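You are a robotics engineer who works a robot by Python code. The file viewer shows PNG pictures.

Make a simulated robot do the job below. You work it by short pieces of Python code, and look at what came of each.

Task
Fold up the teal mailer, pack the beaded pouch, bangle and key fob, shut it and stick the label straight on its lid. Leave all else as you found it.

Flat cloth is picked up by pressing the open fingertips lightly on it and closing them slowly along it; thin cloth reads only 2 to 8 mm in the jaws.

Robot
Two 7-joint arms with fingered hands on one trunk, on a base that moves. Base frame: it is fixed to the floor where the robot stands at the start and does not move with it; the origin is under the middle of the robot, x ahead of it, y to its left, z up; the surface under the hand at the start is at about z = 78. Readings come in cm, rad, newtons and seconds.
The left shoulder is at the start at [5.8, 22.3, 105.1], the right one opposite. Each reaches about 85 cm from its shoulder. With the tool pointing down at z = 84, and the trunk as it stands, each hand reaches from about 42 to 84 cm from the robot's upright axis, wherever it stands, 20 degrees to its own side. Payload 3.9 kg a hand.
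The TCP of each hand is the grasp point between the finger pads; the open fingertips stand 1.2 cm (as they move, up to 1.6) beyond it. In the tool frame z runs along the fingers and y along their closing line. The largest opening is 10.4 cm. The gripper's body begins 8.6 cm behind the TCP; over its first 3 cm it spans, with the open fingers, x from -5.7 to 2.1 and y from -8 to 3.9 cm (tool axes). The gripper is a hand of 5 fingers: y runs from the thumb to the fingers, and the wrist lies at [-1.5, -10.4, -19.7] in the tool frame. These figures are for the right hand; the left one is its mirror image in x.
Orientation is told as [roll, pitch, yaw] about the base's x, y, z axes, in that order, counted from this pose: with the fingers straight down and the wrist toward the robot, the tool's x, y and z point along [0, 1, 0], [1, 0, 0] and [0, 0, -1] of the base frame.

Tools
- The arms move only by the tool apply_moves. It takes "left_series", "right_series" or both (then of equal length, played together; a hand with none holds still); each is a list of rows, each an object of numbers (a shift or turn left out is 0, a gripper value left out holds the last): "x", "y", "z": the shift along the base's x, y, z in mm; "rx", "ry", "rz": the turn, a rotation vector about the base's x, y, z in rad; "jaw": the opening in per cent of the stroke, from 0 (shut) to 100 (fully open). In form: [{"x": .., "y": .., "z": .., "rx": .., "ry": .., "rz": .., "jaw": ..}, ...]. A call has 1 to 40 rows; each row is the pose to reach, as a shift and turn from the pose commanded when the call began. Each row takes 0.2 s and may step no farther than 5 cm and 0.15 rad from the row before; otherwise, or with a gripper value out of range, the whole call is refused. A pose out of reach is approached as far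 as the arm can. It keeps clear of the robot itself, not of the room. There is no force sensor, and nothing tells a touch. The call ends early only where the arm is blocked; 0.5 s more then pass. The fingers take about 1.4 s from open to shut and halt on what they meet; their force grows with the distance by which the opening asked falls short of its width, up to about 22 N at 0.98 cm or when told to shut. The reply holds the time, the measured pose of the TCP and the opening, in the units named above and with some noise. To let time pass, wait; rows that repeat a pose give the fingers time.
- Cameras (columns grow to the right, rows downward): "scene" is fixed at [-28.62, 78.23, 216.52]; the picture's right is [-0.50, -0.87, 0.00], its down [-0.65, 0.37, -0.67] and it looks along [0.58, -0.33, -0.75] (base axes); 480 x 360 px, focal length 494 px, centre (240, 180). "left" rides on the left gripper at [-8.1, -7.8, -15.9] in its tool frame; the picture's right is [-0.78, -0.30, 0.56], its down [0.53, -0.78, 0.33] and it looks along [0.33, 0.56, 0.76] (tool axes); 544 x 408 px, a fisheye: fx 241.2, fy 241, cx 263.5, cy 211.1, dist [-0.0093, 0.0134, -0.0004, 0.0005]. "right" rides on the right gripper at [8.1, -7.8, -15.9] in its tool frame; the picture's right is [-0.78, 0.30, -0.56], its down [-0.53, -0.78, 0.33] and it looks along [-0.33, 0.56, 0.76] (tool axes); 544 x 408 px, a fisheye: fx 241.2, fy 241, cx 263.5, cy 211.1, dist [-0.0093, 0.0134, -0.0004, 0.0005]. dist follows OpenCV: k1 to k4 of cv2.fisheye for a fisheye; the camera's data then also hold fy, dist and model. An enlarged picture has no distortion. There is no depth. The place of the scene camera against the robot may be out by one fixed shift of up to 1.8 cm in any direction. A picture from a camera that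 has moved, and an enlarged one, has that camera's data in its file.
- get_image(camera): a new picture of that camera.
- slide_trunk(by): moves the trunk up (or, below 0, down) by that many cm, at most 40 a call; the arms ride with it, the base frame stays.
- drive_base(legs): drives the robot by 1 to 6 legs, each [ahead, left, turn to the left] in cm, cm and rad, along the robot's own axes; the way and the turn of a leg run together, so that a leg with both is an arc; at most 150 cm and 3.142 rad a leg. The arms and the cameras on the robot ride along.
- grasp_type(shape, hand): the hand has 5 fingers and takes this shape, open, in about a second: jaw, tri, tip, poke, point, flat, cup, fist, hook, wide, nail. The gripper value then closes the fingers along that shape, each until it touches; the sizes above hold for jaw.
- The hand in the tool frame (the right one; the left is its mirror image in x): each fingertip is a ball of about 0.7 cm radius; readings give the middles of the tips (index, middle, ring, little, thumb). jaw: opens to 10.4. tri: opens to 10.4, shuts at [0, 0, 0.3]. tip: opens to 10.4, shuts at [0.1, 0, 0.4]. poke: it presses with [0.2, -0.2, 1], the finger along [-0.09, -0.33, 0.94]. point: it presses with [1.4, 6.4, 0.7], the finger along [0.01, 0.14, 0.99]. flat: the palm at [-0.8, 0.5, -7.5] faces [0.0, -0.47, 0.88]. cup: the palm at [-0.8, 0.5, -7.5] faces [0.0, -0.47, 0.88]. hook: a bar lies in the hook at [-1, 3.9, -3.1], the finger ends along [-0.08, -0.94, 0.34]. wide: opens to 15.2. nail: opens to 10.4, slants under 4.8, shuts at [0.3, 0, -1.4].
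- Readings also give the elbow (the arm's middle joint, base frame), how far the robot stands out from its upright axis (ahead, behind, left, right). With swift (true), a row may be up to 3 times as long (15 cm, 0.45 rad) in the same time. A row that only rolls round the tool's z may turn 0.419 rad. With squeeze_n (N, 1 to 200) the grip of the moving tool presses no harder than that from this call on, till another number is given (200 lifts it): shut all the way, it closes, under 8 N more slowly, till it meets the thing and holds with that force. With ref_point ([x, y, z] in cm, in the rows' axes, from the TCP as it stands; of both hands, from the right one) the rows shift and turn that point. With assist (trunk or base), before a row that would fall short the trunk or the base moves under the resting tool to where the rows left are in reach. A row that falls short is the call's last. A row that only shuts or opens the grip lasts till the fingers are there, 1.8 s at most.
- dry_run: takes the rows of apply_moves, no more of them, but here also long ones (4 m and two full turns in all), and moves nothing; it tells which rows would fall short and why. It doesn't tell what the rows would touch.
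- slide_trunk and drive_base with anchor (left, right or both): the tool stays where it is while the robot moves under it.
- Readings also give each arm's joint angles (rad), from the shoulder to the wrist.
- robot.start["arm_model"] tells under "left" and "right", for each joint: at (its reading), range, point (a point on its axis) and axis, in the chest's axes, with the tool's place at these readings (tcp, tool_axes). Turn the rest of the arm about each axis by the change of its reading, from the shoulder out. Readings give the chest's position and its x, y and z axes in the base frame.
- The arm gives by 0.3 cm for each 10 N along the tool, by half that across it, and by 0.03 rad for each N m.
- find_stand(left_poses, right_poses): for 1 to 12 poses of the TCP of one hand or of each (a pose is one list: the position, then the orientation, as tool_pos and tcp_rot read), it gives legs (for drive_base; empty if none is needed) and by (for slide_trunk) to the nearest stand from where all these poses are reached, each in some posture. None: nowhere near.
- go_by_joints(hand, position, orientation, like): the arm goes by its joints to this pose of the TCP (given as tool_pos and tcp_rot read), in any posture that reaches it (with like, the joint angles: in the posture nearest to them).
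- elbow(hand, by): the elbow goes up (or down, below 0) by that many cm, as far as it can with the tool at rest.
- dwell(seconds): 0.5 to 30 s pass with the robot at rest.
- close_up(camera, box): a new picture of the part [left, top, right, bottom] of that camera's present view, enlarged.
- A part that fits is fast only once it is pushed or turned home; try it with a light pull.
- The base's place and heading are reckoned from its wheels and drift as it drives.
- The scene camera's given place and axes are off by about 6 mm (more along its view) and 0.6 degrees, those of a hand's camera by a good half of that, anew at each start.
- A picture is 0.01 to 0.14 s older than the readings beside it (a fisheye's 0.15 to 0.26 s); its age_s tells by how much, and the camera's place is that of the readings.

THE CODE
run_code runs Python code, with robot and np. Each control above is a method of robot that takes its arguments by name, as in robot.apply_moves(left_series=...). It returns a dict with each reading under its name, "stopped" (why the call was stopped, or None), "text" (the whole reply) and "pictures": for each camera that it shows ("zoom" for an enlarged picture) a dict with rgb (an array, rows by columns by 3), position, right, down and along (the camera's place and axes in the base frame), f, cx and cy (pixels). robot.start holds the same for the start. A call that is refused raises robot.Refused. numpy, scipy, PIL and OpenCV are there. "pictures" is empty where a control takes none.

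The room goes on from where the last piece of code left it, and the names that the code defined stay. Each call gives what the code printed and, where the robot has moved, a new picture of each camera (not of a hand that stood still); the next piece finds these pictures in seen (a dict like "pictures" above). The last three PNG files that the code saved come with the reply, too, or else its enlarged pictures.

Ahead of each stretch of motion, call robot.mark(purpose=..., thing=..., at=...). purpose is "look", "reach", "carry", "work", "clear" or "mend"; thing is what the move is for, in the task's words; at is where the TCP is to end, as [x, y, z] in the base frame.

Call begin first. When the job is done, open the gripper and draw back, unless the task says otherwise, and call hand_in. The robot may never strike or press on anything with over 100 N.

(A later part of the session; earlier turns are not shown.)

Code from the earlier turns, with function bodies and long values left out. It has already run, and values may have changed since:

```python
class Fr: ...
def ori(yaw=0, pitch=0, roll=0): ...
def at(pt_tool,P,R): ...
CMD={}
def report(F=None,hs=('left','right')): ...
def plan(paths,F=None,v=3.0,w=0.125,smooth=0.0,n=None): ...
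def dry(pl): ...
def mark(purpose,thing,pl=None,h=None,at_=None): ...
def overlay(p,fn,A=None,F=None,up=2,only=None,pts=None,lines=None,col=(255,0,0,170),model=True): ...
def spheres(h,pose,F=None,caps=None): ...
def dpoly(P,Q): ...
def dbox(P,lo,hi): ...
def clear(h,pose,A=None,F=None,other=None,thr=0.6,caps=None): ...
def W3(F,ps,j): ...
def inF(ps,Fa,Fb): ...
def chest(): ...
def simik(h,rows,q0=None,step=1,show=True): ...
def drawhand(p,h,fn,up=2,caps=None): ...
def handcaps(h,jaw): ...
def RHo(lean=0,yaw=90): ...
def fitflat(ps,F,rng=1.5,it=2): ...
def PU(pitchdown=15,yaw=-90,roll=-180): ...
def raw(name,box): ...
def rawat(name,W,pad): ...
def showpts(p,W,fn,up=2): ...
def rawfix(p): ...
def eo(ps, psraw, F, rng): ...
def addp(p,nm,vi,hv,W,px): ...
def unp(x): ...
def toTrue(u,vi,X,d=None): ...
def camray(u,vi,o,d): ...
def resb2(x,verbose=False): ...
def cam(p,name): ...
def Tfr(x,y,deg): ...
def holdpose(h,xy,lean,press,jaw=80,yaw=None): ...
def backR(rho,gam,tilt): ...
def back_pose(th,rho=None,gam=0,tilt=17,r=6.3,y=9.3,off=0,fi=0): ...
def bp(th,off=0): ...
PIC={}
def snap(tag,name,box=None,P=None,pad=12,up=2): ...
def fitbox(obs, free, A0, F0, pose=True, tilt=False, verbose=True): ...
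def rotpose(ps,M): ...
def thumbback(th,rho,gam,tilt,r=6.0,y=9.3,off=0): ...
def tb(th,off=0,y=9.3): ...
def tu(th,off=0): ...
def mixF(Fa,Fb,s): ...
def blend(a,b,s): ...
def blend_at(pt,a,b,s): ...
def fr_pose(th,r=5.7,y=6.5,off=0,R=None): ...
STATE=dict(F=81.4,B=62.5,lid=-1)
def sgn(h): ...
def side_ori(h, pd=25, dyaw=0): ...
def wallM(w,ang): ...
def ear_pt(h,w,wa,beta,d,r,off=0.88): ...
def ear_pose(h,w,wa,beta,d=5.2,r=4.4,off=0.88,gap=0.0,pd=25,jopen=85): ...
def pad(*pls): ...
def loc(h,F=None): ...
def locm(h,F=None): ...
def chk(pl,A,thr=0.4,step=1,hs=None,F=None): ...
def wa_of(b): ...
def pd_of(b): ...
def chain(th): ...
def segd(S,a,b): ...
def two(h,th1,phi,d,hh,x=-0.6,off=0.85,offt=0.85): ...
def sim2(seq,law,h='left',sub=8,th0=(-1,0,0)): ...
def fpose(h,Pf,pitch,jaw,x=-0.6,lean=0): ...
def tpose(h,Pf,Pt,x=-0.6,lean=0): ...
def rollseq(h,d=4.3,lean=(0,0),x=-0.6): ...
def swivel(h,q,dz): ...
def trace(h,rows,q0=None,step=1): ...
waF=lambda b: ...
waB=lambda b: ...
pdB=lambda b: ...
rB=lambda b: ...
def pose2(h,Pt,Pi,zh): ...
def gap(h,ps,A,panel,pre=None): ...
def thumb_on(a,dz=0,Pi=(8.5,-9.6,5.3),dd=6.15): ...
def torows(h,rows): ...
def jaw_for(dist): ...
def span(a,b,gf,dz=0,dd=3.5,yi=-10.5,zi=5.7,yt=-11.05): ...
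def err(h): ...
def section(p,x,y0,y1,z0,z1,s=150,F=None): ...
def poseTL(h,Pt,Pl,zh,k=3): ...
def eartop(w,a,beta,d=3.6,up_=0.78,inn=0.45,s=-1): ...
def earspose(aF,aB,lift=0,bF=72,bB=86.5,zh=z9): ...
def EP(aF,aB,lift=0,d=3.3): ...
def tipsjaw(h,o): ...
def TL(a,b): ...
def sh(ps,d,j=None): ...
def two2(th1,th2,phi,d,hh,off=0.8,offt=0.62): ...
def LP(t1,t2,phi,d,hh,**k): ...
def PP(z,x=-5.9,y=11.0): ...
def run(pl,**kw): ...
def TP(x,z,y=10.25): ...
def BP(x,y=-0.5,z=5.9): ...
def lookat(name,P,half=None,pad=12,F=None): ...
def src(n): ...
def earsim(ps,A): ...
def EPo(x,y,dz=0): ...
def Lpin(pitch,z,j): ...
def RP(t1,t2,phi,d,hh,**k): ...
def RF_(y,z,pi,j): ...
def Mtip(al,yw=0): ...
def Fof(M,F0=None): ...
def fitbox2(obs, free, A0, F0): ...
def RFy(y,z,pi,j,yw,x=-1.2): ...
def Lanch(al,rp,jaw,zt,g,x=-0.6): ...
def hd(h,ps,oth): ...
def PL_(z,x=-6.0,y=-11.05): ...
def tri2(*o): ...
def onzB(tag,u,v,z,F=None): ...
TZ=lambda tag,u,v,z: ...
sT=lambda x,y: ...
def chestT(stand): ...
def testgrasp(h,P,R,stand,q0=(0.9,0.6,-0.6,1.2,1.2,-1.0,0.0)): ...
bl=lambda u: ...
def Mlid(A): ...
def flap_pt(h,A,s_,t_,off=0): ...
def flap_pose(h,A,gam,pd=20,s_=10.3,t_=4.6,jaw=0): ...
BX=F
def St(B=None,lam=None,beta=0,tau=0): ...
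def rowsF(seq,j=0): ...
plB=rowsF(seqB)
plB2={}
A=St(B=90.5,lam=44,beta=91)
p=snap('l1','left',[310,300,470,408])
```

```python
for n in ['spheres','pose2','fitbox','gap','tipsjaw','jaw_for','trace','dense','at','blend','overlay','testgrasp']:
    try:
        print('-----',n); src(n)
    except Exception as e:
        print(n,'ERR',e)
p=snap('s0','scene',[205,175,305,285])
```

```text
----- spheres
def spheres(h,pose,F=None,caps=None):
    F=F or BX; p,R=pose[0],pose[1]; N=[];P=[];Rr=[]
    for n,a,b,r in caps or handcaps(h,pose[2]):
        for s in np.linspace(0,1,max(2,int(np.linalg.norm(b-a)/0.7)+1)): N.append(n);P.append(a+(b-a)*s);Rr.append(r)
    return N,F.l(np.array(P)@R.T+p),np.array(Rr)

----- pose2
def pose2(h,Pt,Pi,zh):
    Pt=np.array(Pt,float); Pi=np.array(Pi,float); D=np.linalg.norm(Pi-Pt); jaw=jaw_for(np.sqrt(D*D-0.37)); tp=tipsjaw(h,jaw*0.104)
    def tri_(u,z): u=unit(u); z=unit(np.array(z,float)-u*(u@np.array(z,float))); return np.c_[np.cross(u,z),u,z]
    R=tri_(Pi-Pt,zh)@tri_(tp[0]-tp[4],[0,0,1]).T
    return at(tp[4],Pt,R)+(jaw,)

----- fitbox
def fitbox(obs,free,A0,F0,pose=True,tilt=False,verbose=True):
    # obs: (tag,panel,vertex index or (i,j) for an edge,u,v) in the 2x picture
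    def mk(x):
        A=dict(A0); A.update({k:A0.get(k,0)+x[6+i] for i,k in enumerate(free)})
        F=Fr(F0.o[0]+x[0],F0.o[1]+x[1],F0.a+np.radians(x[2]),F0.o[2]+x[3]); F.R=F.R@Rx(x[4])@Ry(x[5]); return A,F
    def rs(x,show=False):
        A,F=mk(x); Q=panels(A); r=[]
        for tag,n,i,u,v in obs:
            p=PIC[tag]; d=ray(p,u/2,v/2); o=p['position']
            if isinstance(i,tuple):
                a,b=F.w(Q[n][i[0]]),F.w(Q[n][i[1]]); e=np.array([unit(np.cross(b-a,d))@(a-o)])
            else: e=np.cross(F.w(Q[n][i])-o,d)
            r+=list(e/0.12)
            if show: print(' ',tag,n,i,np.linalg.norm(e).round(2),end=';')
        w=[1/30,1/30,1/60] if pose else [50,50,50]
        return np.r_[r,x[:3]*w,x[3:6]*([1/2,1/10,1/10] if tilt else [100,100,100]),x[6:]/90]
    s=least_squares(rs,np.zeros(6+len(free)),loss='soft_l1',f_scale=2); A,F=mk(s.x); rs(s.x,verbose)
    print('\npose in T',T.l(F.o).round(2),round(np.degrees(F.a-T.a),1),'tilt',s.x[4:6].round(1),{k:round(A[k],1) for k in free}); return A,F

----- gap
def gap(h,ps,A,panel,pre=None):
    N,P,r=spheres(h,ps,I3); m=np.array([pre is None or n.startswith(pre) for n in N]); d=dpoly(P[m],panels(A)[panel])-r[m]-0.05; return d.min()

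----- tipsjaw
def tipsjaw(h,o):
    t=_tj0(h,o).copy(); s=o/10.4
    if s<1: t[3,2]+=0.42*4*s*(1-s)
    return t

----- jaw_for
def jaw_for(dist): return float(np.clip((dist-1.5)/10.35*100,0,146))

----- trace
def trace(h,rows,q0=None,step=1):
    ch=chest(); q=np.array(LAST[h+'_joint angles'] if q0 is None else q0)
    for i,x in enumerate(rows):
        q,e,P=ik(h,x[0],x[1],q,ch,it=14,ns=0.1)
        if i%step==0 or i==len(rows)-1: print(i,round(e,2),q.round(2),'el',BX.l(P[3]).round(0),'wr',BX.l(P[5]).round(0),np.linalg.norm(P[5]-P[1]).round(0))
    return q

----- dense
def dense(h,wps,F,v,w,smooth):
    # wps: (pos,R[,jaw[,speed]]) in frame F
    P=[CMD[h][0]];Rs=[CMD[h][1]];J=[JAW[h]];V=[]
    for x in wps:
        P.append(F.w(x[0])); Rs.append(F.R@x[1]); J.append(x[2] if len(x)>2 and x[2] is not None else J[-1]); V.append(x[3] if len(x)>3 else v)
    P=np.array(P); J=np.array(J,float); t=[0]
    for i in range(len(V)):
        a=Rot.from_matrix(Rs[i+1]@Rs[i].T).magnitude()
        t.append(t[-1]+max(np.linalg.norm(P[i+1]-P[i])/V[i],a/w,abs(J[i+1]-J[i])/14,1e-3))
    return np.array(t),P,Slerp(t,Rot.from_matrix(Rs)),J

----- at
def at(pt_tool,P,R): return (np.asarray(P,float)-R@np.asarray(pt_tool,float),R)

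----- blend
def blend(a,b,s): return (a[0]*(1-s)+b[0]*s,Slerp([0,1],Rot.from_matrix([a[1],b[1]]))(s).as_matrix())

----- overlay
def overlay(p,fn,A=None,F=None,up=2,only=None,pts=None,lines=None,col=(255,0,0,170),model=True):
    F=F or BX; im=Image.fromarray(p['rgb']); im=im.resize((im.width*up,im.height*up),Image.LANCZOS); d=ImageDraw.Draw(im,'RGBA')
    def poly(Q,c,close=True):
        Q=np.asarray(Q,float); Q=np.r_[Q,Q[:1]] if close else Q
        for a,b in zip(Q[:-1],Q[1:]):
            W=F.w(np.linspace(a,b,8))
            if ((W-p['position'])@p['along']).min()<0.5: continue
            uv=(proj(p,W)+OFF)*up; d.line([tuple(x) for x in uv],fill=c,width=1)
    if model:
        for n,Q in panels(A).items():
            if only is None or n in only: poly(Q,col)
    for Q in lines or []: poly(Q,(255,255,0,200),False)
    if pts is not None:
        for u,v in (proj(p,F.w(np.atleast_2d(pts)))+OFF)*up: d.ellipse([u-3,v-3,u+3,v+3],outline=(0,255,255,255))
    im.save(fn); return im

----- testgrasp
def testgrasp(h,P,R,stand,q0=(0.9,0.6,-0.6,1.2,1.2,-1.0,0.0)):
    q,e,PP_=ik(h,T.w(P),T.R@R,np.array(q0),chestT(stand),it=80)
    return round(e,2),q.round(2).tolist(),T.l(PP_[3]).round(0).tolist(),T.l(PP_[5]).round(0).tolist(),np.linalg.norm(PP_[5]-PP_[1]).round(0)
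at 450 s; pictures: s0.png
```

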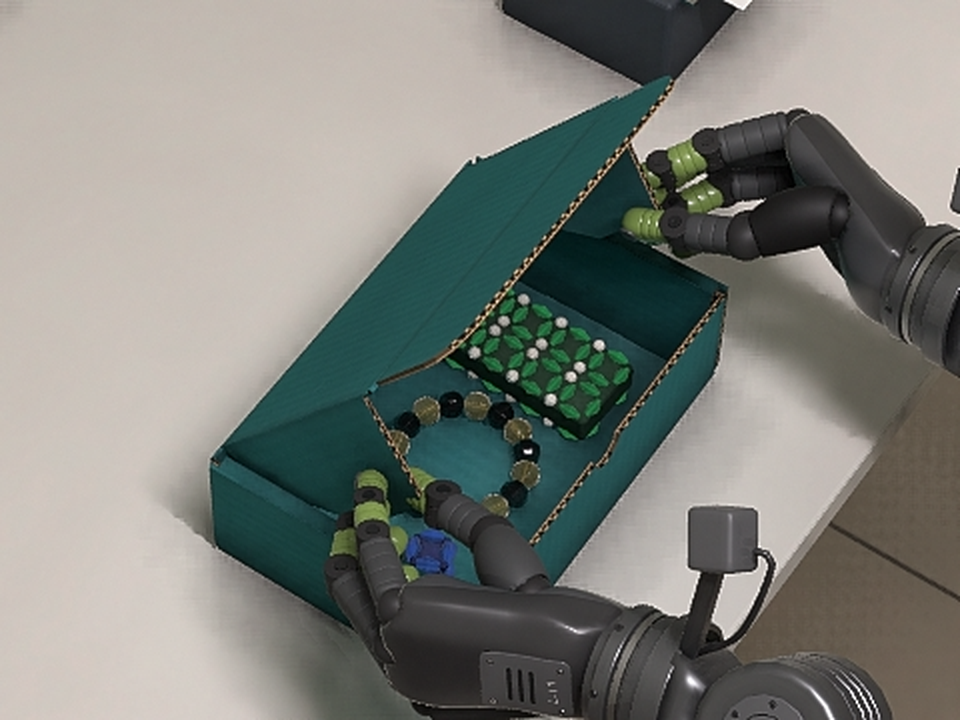

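```python
A=St(B=90,lam=38,beta=91)
obs=[('s0','oL',1,215,543),('s0','oL',2,212,461),('s0','oR',3,727,287),('s0','oR',0,718,365),('s0','F',6,723,294),('s0','lid',2,371,390),('s0','B',3,472,160),
     ('r1','lid',2,487,467),('r1','oL',3,847,833),('r1','oL',0,1055,776),('l1','lid',3,557,442),('l1','oR',3,228,790),('l1','oR',0,42,745),('r1','lid',1,890,298),('l1','lid',0,178,286)]
A1,F1=fitbox(obs,['B','lid','F'],A,BX)
print('lam',A1['B']+A1['lid']-90, 'shift',BX.l(F1.o))
overlay(PIC['s0'],'s0.png',A1,F1); overlay(PIC['r1'],'r1.png',A1,F1); overlay(PIC['l1'],'l1.png',A1,F1)
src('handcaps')
for j in (0,30,70):
    print(j)
    for n,a,b,r in handcaps('right',j):
        if n.startswith(('th','in','cam','wr')): print('  ',n,np.round(a,1),np.round(b,1),r)
```

```text
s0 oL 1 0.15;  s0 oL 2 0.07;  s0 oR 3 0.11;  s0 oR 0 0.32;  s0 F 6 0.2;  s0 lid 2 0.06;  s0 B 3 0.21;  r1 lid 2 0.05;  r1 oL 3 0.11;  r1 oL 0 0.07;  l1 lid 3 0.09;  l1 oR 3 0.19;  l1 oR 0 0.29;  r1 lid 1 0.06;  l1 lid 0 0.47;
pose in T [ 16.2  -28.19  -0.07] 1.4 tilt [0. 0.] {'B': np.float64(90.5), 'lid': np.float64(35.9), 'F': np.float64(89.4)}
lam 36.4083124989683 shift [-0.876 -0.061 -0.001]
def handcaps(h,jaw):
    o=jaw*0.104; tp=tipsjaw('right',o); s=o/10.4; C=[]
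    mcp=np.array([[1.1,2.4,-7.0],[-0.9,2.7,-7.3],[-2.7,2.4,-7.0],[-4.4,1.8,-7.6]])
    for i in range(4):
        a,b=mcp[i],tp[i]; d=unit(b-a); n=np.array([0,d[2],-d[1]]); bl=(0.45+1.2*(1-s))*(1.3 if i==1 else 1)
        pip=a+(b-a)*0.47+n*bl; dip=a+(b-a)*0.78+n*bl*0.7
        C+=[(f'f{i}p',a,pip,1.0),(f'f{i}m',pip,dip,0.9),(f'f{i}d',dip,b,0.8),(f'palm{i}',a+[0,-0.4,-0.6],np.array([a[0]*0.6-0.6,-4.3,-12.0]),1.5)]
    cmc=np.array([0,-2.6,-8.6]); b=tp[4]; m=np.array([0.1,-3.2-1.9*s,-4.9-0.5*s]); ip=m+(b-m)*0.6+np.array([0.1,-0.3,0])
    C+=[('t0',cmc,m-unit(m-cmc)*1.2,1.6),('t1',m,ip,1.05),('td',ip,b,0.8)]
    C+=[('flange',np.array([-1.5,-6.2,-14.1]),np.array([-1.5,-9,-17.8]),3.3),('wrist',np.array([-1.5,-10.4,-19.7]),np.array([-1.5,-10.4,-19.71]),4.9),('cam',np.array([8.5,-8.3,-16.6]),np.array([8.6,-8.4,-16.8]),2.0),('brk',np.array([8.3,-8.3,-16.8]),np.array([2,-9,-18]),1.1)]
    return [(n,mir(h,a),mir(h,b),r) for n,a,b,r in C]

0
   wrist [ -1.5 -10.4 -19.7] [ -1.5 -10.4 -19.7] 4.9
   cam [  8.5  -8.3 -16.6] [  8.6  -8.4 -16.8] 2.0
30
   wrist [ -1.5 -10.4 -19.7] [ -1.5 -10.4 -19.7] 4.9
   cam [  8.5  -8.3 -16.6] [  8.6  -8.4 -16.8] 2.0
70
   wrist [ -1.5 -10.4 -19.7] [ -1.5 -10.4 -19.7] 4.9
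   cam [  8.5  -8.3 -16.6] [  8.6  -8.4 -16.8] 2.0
at 450 s; pictures: s0.png, r1.png, l1.png
```

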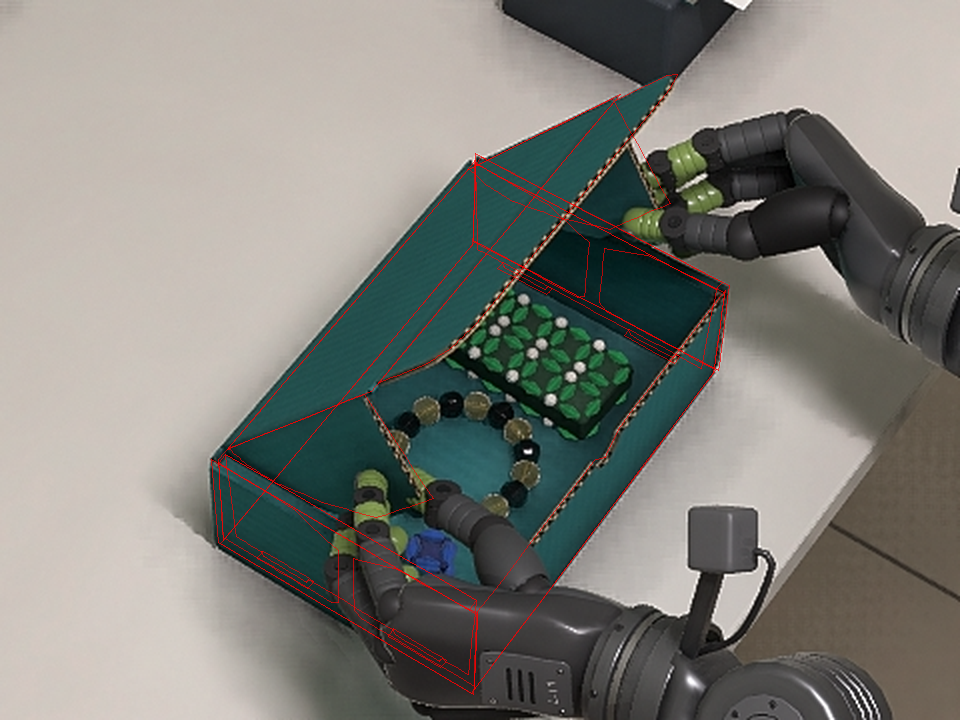

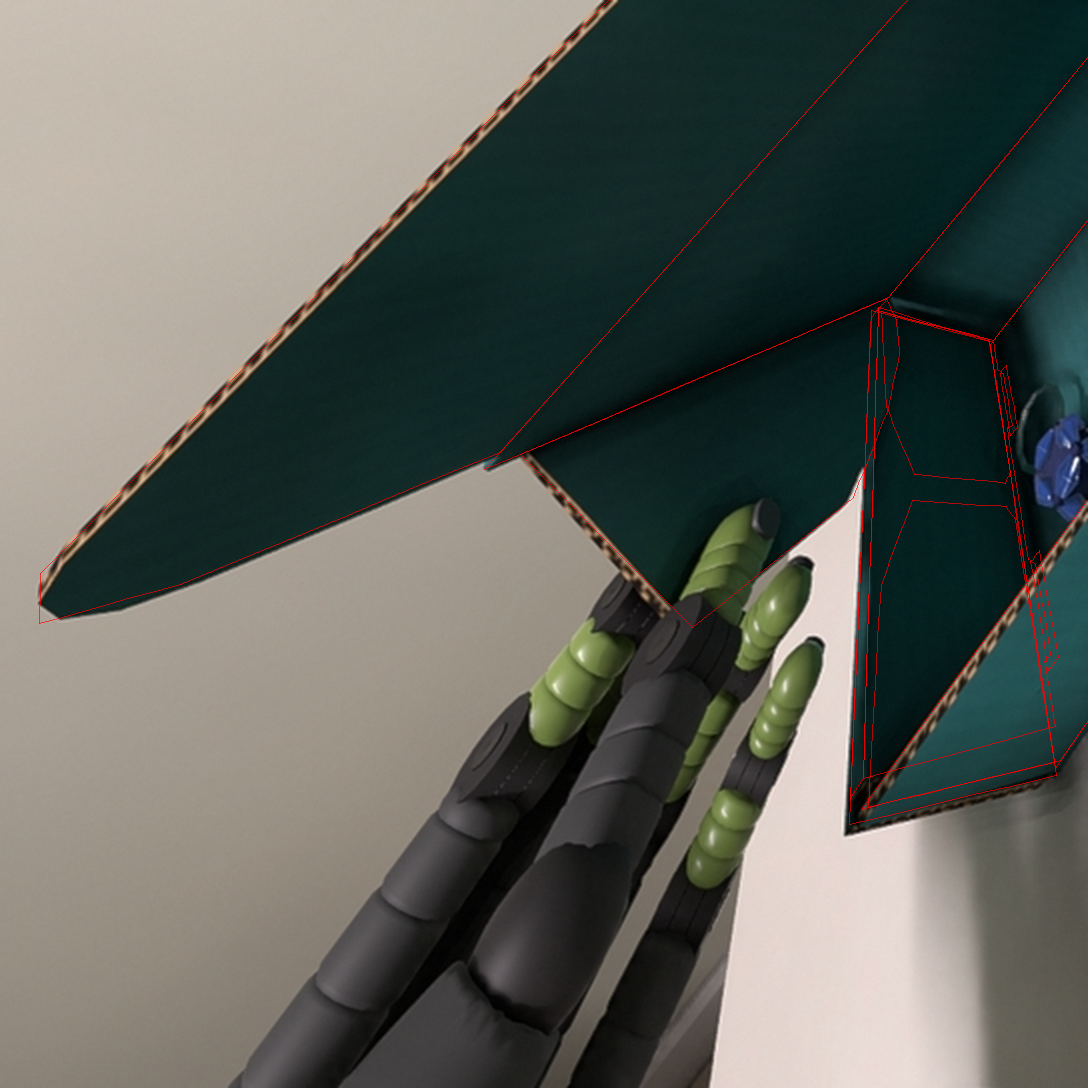

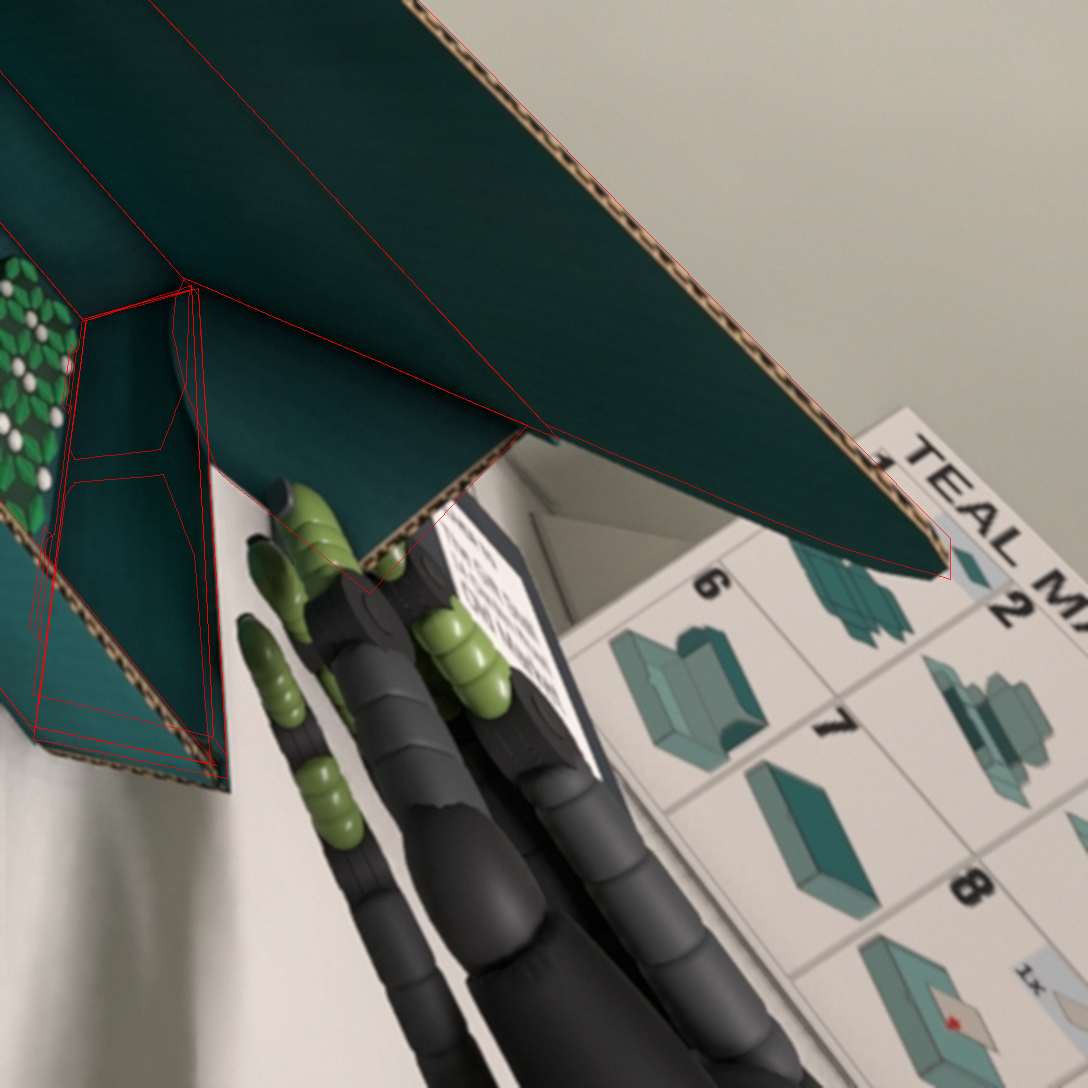

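```python
BX=F1; STATE.update(B=90.3,lid=36.1,dL=90,dR=90,F=89,tuck=0)
def SL(lam,tau,B=90.3): return St(B=B,lam=lam,beta=88.5,tau=tau)
HH=np.array([7.46,7.25])
def uu(a): a=np.radians(a); return np.array([-np.sin(a),np.cos(a)])
def nn(a): a=np.radians(a); return np.array([np.cos(a),np.sin(a)])
def xz(p,y): return np.array([p[0],y,p[1]])
def thumb_pt(lam,tau,d,off=0.8): return HH+14.5*uu(lam)+d*uu(lam+tau)+off*nn(lam+tau)
def fing_pt(lam,a,off=0.8): return HH+(14.5-a)*uu(lam)+off*nn(lam)
YT=-1.5
def thumb_pose(lam,tau,d,pitch,jaw,off=0.8,yaw=0):
    return at(tipsjaw('right',jaw*0.104)[4],xz(thumb_pt(lam,tau,d,off),YT),ori(yaw,pitch,0))+(jaw,)
def vpose(lam,tau,d,a,offt=0.8,offf=0.8):
    t=thumb_pt(lam,tau,d,offt); f=fing_pt(lam,a,offf); e=f-t; e/=np.linalg.norm(e)
    return pose2('right',xz(t,YT),xz(f,YT+0.6),[e[1],0,-e[0]])
def pitch_of(R): return np.degrees(np.arctan2(R[0,2],-R[2,2]))
for a in [(38,70,5.0,3.0),(42,88,4.7,3.2),(48,102,4.4,3.5),(57,107,4.2,3.8),(68,107,4.2,4.0)]:
    ps=vpose(*a); print(a,np.round(ps[0],1),round(pitch_of(ps[1]),1),round(ps[2],1), clear('right',W3(BX,ps[:2],ps[2]),SL(a[0],a[1]),thr=0.3))
cr=loc('right',BX); cl=loc('left',BX); print(np.round(cr[0],2),np.round(cl[0],2), np.round(locm('right',BX)[0],2), np.round(locm('left',BX)[0],2))
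pre=thumb_pose(36,0,5.4,12,58,off=2.6)
wp=[(cr[0]+[-0.3,-0.5,0.8],cr[1],24,1.0),
    (cr[0]+[-3.6,-1.2,1.9],cr[1],32,2.2),
    (np.array([-7.5,-16.5,19.5]),blend(cr,pre,0.35)[1],42,3.5),
    (np.array([-2.5,-13.5,27.0]),blend(cr,pre,0.72)[1],52,3.5),
    (pre[0]+[0,-3,1.8],pre[1],58,3.5),
    pre+(2.0,)]
plR=plan({'right':wp},BX,smooth=0.6)
N=len(plR['right'])
plR['left']=[(BX.w(cl[0]+np.array([0,0.55,0.15])*min(1,(i+1)/2)),CMD['left'][1],0.0) for i in range(N)]
print(N); chk(plR,SL(36,0),thr=0.5,hs=['right'])
q=trace('right',plR['right'],step=2)
r_=dry(plR)
```

```text
(38, 70, 5.0, 3.0) [-2.7 -1.5 17.6] -7.5 58.5 ['lid:f1d -0.1', 'tuck:td -0.1']
(42, 88, 4.7, 3.2) [-2.9 -1.5 16.2] 5.5 51.9 ['lid:f1d -0.1', 'tuck:td -0.1']
(48, 102, 4.4, 3.5) [-3.2 -1.5 14.7] 16.3 45.9 ['lid:f1d -0.1', 'tuck:td -0.1']
(57, 107, 4.2, 3.8) [-3.9 -1.5 12.8] 24.5 44.0 ['lid:f1d -0.1', 'tuck:td -0.1']
(68, 107, 4.2, 4.0) [-4.7 -1.5 10.5] 33.9 45.1 ['lid:f1d -0.1', 'tuck:td -0.1']
[-2.92 -9.94 11.78] [-2.34 10.33 11.78] [ -3.15 -10.27  12.46] [-2.55 10.74 12.45]
19
0 right ['dR:f0d -0.8', 'oR:f3d 0.3', 'sR:f3d 0.3']
1 right ['dR:f0d 0.1']
0 0.0 [ 0.7   0.49 -0.82  2.16 -0.37 -1.35  2.41] el [-39. -35.   2.] wr [-25. -12.  16.] 33.0
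2 0.0 [ 0.62  0.45 -0.72  2.24 -0.38 -1.36  2.3 ] el [-41. -34.   1.] wr [-27. -12.  17.] 31.0
4 0.0 [ 0.62  0.49 -0.62  2.35 -0.23 -1.42  2.09] el [-41. -36.   2.] wr [-28. -15.  20.] 28.0
6 0.0 [ 0.74  0.6  -0.52  2.39  0.08 -1.5   1.85] el [-39. -39.   5.] wr [-28. -19.  25.] 27.0
8 0.0 [ 0.93  0.68 -0.5   2.34  0.36 -1.58  1.64] el [-36. -41.  10.] wr [-27. -20.  30.] 28.0
10 0.0 [ 1.21  0.65 -0.61  2.19  0.55 -1.66  1.45] el [-31. -40.  15.] wr [-23. -19.  35.] 33.0
12 0.0 [ 1.46  0.6  -0.75  1.99  0.69 -1.69  1.26] el [-28. -39.  21.] wr [-20. -17.  41.] 38.0
14 0.0 [ 1.66  0.46 -0.95  1.77  0.76 -1.69  1.12] el [-25. -35.  26.] wr [-16. -12.  43.] 43.0
16 0.0 [ 1.79  0.31 -1.1   1.55  0.83 -1.66  1.  ] el [-23. -30.  30.] wr [-13.  -6.  44.] 48.0
18 0.0 [ 1.82  0.27 -1.18  1.53  0.84 -1.62  1.06] el [-23. -29.  31.] wr [-13.  -3.  43.] 48.0
dry 19 every row is in reach
left fingertips at the last pose, as now bent (base frame): [[45.5, 38.0, 90.3], [45.1, 38.1, 88.7], [44.0, 37.7, 87.2], [42.6, 37.8, 86.2], [44.9, 36.4, 89.8]]
right fingertips at the last pose, as now bent (base frame): [[54.0, 28.7, 103.7], [54.6, 27.2, 103.9], [54.9, 25.5, 104.1], [55.4, 23.9, 105.3], [52.6, 27.2, 103.4]]
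at 450 s; pictures: scene
```

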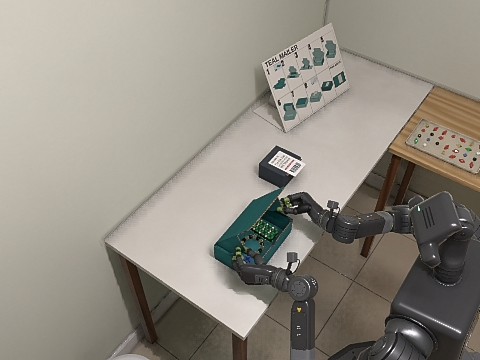

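```python
wp=[(cr[0]+[-0.2,-0.45,0.8],cr[1],26,0.45),
    (cr[0]+[-2.9,-1.3,1.7],cr[1],32,1.8),
    (np.array([-5.2,-16.5,18.5]),blend(cr,pre,0.35)[1],42,3.2),
    (np.array([-1.0,-14.5,26.5]),blend(cr,pre,0.72)[1],52,3.5),
    (pre[0]+[0.2,-3.5,1.8],pre[1],58,3.5),
    pre+(2.0,)]
plR=plan({'right':wp},BX,smooth=0.5)
N=len(plR['right'])
plR['left']=[(BX.w(cl[0]+np.array([0,0.55,0.15])*min(1,(i+1)/2)),CMD['left'][1],0.0) for i in range(N)]
print(N); chk(plR,SL(36,0),thr=0.5,hs=['right'])
for i in range(6): print(np.round(BX.l(plR['right'][i][0]),2),round(plR['right'][i][2]))
q=trace('right',plR['right'],step=3)
r_=dry(plR)
if 'every row is in reach' in r_['text']:
    mark('reach','tuck flap of the teal mailer',plR,'right')
    r=run(plR)
    report(BX,['left','right'])
    p=snap('s0','scene',[205,175,305,285]); pl_=snap('l0','left'); pr_=snap('r0','right')
    A=SL(36,0)
    overlay(PIC['s0'],'s0.png',A,BX); overlay(PIC['l0'],'l0.png',A,BX); overlay(PIC['r0'],'r0.png',A,BX)
```

```text
19
0 right ['dR:f0d -0.9', 'oR:f3d 0.2', 'sR:f3d 0.2']
1 right ['dR:f0d -0.1']
[ -2.97 -10.06  11.98] 7
[ -3.06 -10.27  12.37] 19
[ -3.86 -10.62  12.82] 28
[ -5.37 -11.17  13.39] 31
[ -5.7  -12.2   14.39] 34
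[ -5.56 -13.42  15.56] 36
0 0.0 [ 0.7   0.48 -0.82  2.16 -0.38 -1.35  2.41] el [-39. -35.   2.] wr [-25. -12.  16.] 33.0
3 0.0 [ 0.59  0.44 -0.68  2.27 -0.37 -1.36  2.25] el [-41. -34.   0.] wr [-27. -13.  17.] 30.0
6 0.0 [ 0.73  0.58 -0.54  2.33  0.05 -1.44  1.87] el [-39. -38.   5.] wr [-26. -18.  24.] 29.0
9 0.0 [ 1.05  0.67 -0.56  2.21  0.43 -1.55  1.53] el [-34. -41.  12.] wr [-23. -20.  32.] 32.0
12 0.0 [ 1.44  0.61 -0.74  1.94  0.69 -1.64  1.22] el [-28. -39.  21.] wr [-18. -18.  40.] 39.0
15 0.0 [ 1.74  0.37 -1.02  1.62  0.79 -1.68  1.  ] el [-24. -32.  28.] wr [-13.  -8.  44.] 46.0
18 0.0 [ 1.81  0.27 -1.17  1.53  0.83 -1.63  1.05] el [-23. -29.  30.] wr [-13.  -3.  43.] 48.0
dry 19 every row is in reach
left fingertips at the last pose, as now bent (base frame): [[45.5, 38.0, 90.3], [45.1, 38.1, 88.7], [44.0, 37.7, 87.2], [42.6, 37.8, 86.2], [44.9, 36.4, 89.8]]
right fingertips at the last pose, as now bent (base frame): [[54.0, 28.7, 103.7], [54.6, 27.2, 103.9], [54.9, 25.5, 104.1], [55.4, 23.9, 105.3], [52.6, 27.2, 103.4]]
t 455.0 stopped None
left tcp [-2.36 10.95 12.2 ] err [-0.01  0.07  0.28] [-0.004 -0.009  0.003] open 0.0 jaw q [ 0.56  0.37 -0.64  2.18 -0.41 -1.28  2.23] elbow [-40.  34.  -1.]
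   tips [[-1.6, 11.05, 12.53], [-1.92, 11.33, 10.92], [-2.78, 11.59, 9.56], [-4.08, 12.39, 8.44], [-2.55, 10.38, 12.14]]
right tcp [ 1.41 -1.65 26.01] err [-0.11 -0.15  0.11] [0.005 0.002 0.004] open 6.09 wide q [ 1.75  0.25 -1.07  1.55  0.77 -1.69  1.01] elbow [-23. -28.  29.]
   tips [[5.11, -1.11, 26.36], [5.11, -2.74, 26.36], [5.21, -4.37, 26.75], [5.12, -5.87, 27.95], [-2.35, -1.65, 24.95]]
at 455 s; pictures: scene, right, s0.png, l0.png, r0.png
```

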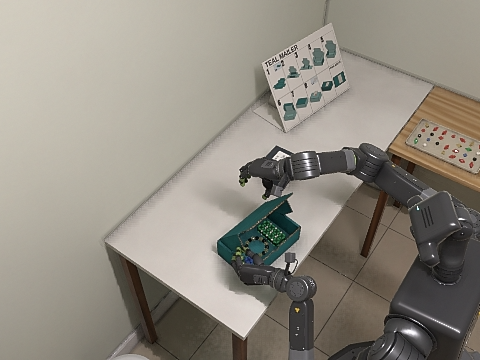

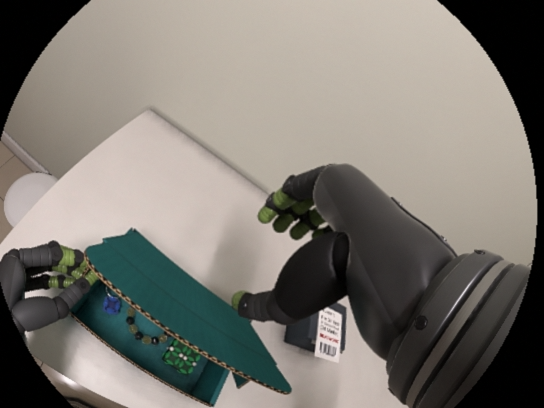

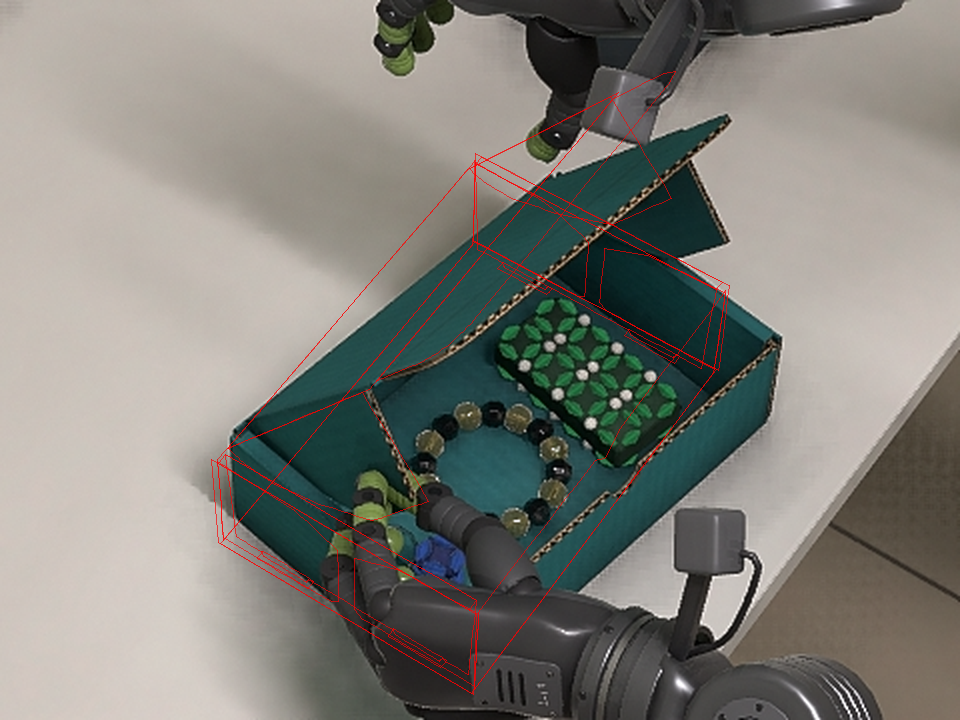

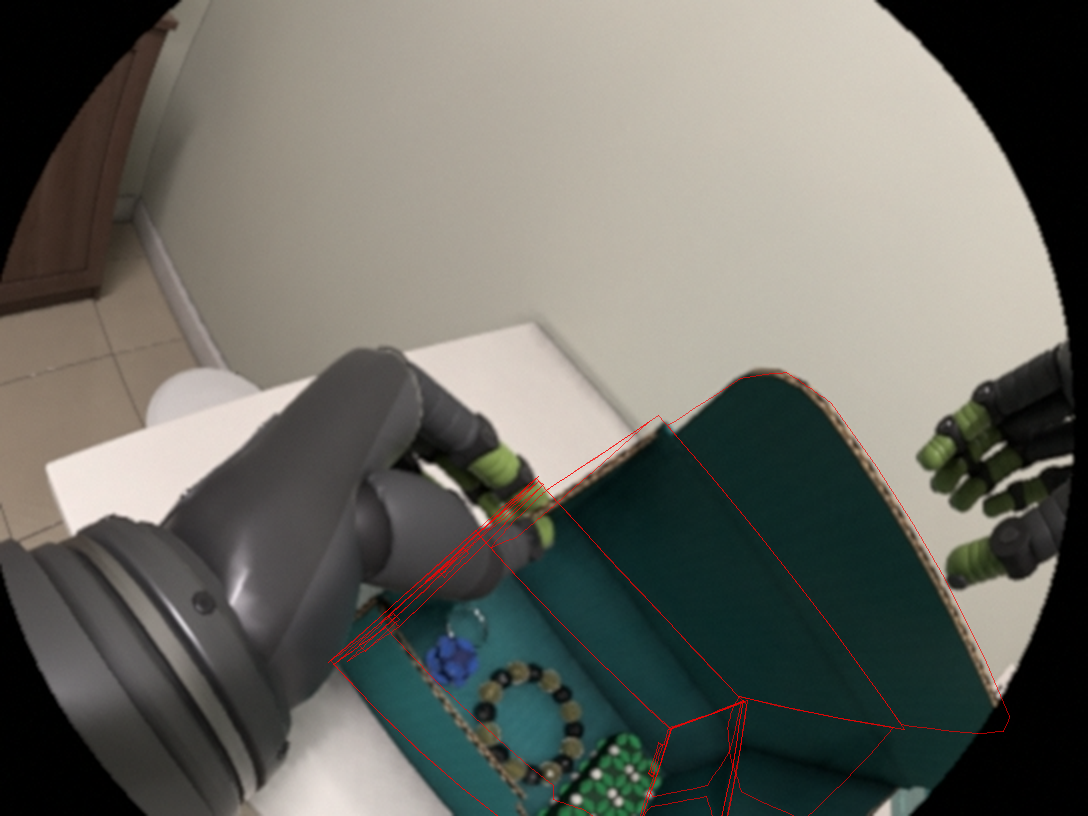

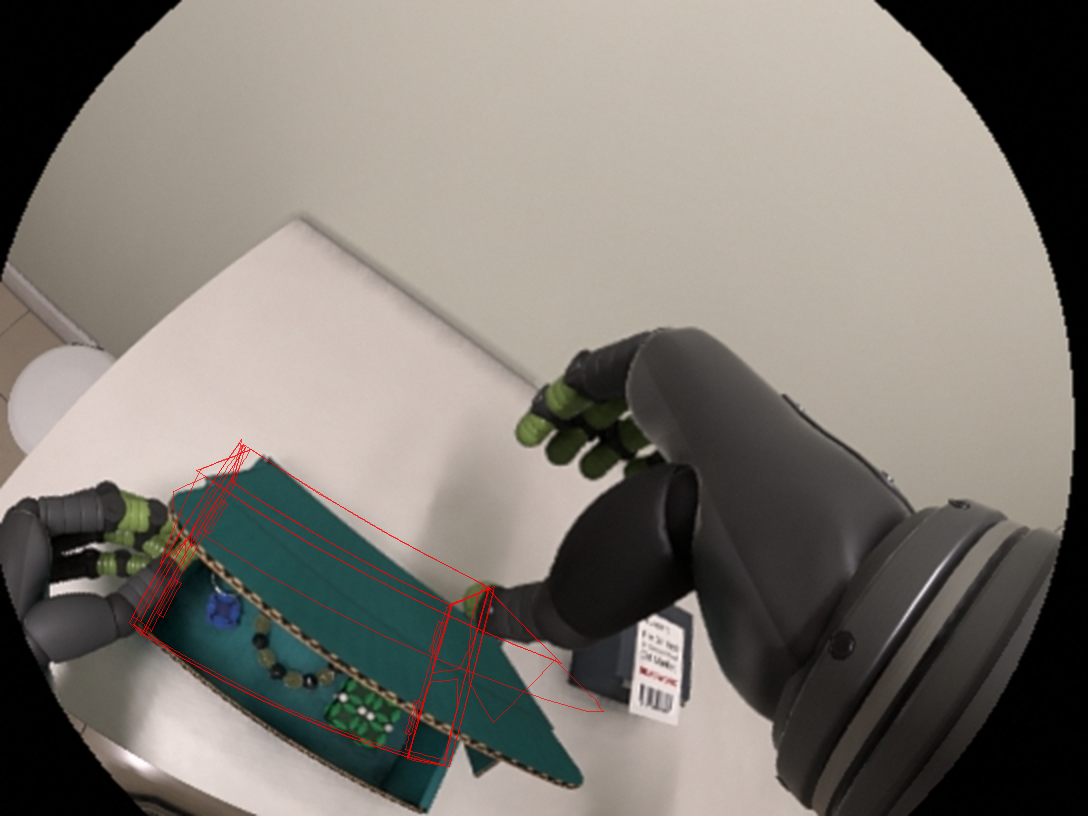

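```python
p=snap('s0','scene',[205,175,305,285])
p=snap('r1','right',[60,215,310,408])
p=snap('l1','left',[300,290,480,408])
```

```text
at 455 s; pictures: s0.png, r1.png, l1.png
```

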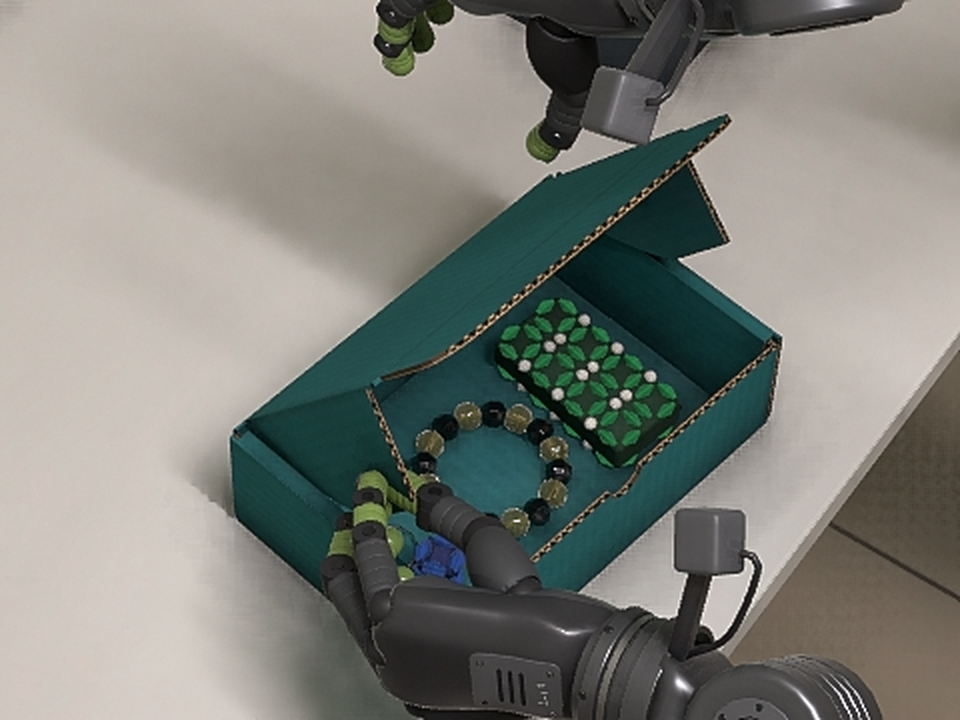

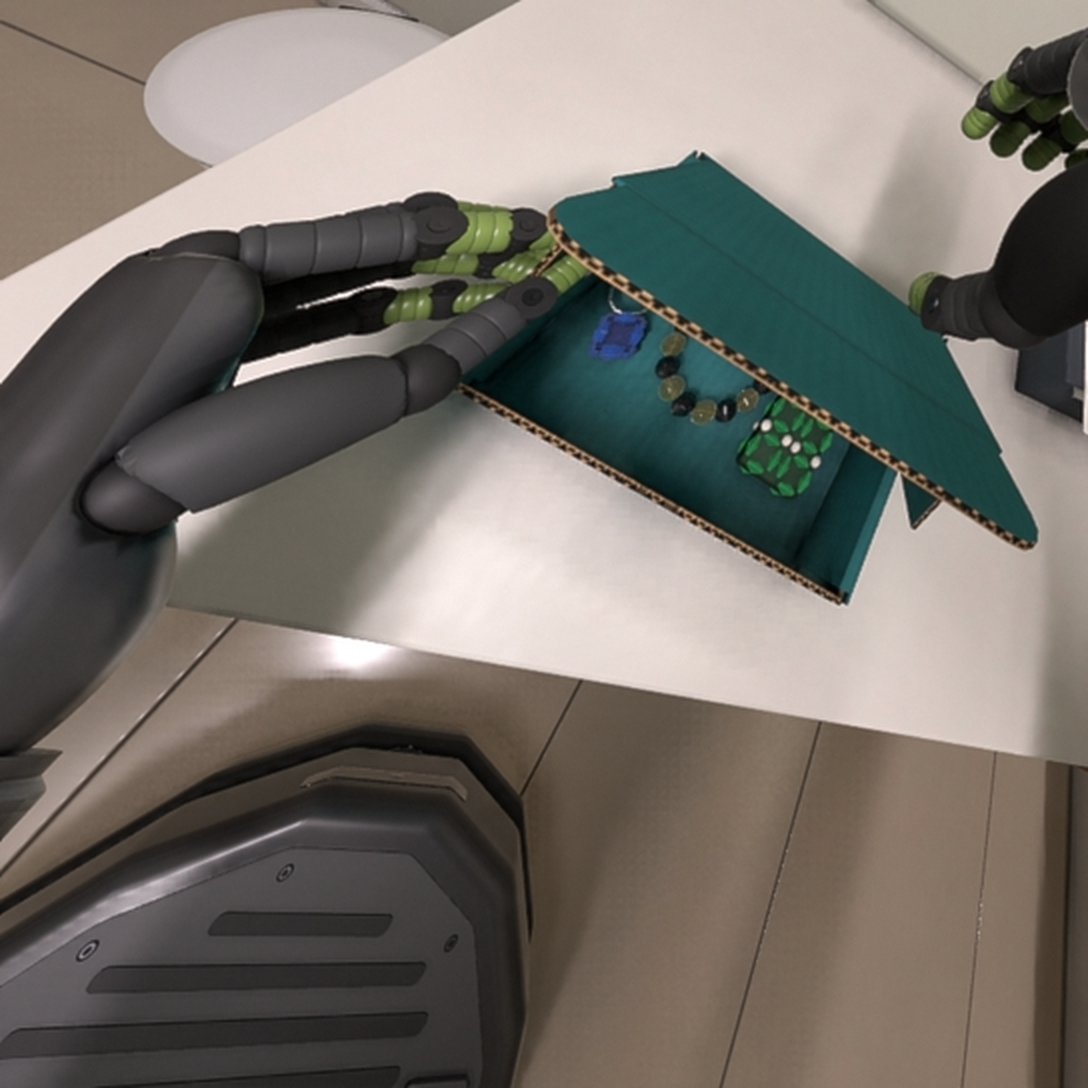

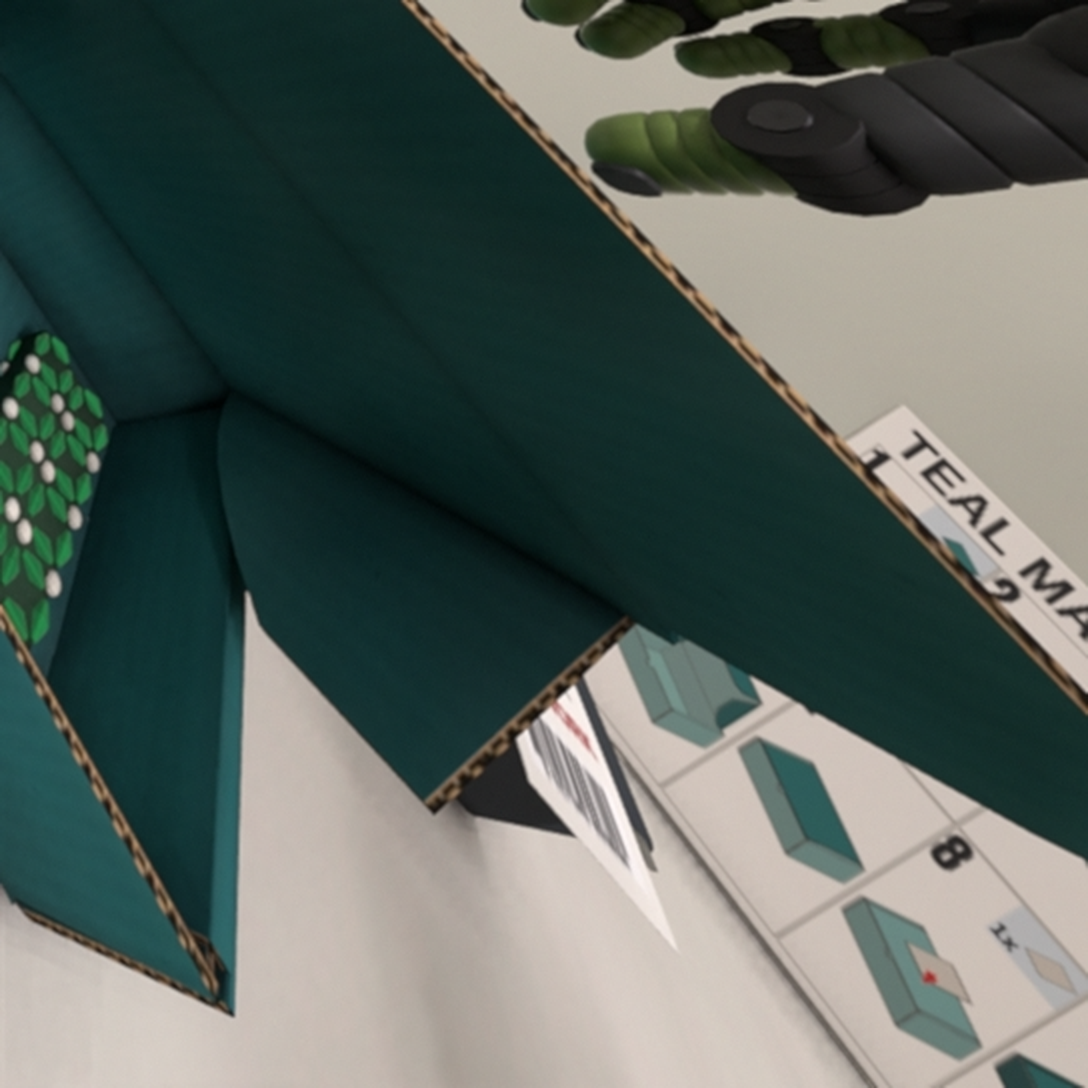

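```python
A=SL(37,0)
obs=[('s0','oL',1,234,515),('s0','oL',2,232,437),('s0','oR',3,781,336),('s0','oR',0,772,417),('s0','F',6,777,343),('s0','lid',2,370,385),('s0','B',3,553,176),('s0','dR',5,728,240),
     ('r1','lid',2,613,180),('r1','oR',3,845,603),('r1','B',2,697,152),('r1','dR',5,915,527),('l1','lid',3,680,640),('l1','oR',3,234,1015),('l1','oR',0,18,908),('l1','dR',5,432,807)]
A1,F1=fitbox(obs,['B','lid','F','dR'],A,BX)
print('lam',A1['B']+A1['lid']-90, 'shift',BX.l(F1.o))
overlay(PIC['s0'],'s0.png',A1,F1); overlay(PIC['r1'],'r1.png',A1,F1); overlay(PIC['l1'],'l1.png',A1,F1)
report(F1,['left','right'])
```

```text
s0 oL 1 0.25;  s0 oL 2 0.23;  s0 oR 3 0.08;  s0 oR 0 0.17;  s0 F 6 0.19;  s0 lid 2 0.15;  s0 B 3 0.11;  s0 dR 5 0.16;  r1 lid 2 0.27;  r1 oR 3 0.22;  r1 B 2 0.07;  r1 dR 5 0.27;  l1 lid 3 0.04;  l1 oR 3 0.06;  l1 oR 0 0.24;  l1 dR 5 0.07;
pose in T [ 14.4  -28.61  -0.07] -8.6 tilt [-0.  0.] {'B': np.float64(89.7), 'lid': np.float64(36.6), 'F': np.float64(88.3), 'dR': np.float64(87.7)}
lam 36.28036046747275 shift [-1.81  -0.369 -0.   ]
t 455.0 stopped None
left tcp [-2.5  11.05 12.2 ] err [-0.02  0.06  0.28] [-0.003 -0.01   0.003] open 0.0 jaw q [ 0.56  0.37 -0.64  2.18 -0.41 -1.28  2.23] elbow [-43.  27.  -1.]
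   tips [[-1.77, 11.28, 12.53], [-2.14, 11.5, 10.92], [-3.03, 11.61, 9.56], [-4.44, 12.17, 8.44], [-2.6, 10.45, 12.14]]
right tcp [ 3.39 -0.7  26.01] err [-0.09 -0.16  0.11] [0.004 0.003 0.004] open 6.09 wide q [ 1.75  0.25 -1.07  1.55  0.77 -1.69  1.01] elbow [-16. -31.  29.]
   tips [[6.95, 0.47, 26.36], [7.22, -1.14, 26.36], [7.61, -2.73, 26.75], [7.78, -4.22, 27.95], [-0.31, -1.35, 24.95]]
at 455 s; pictures: s0.png, r1.png, l1.png
```

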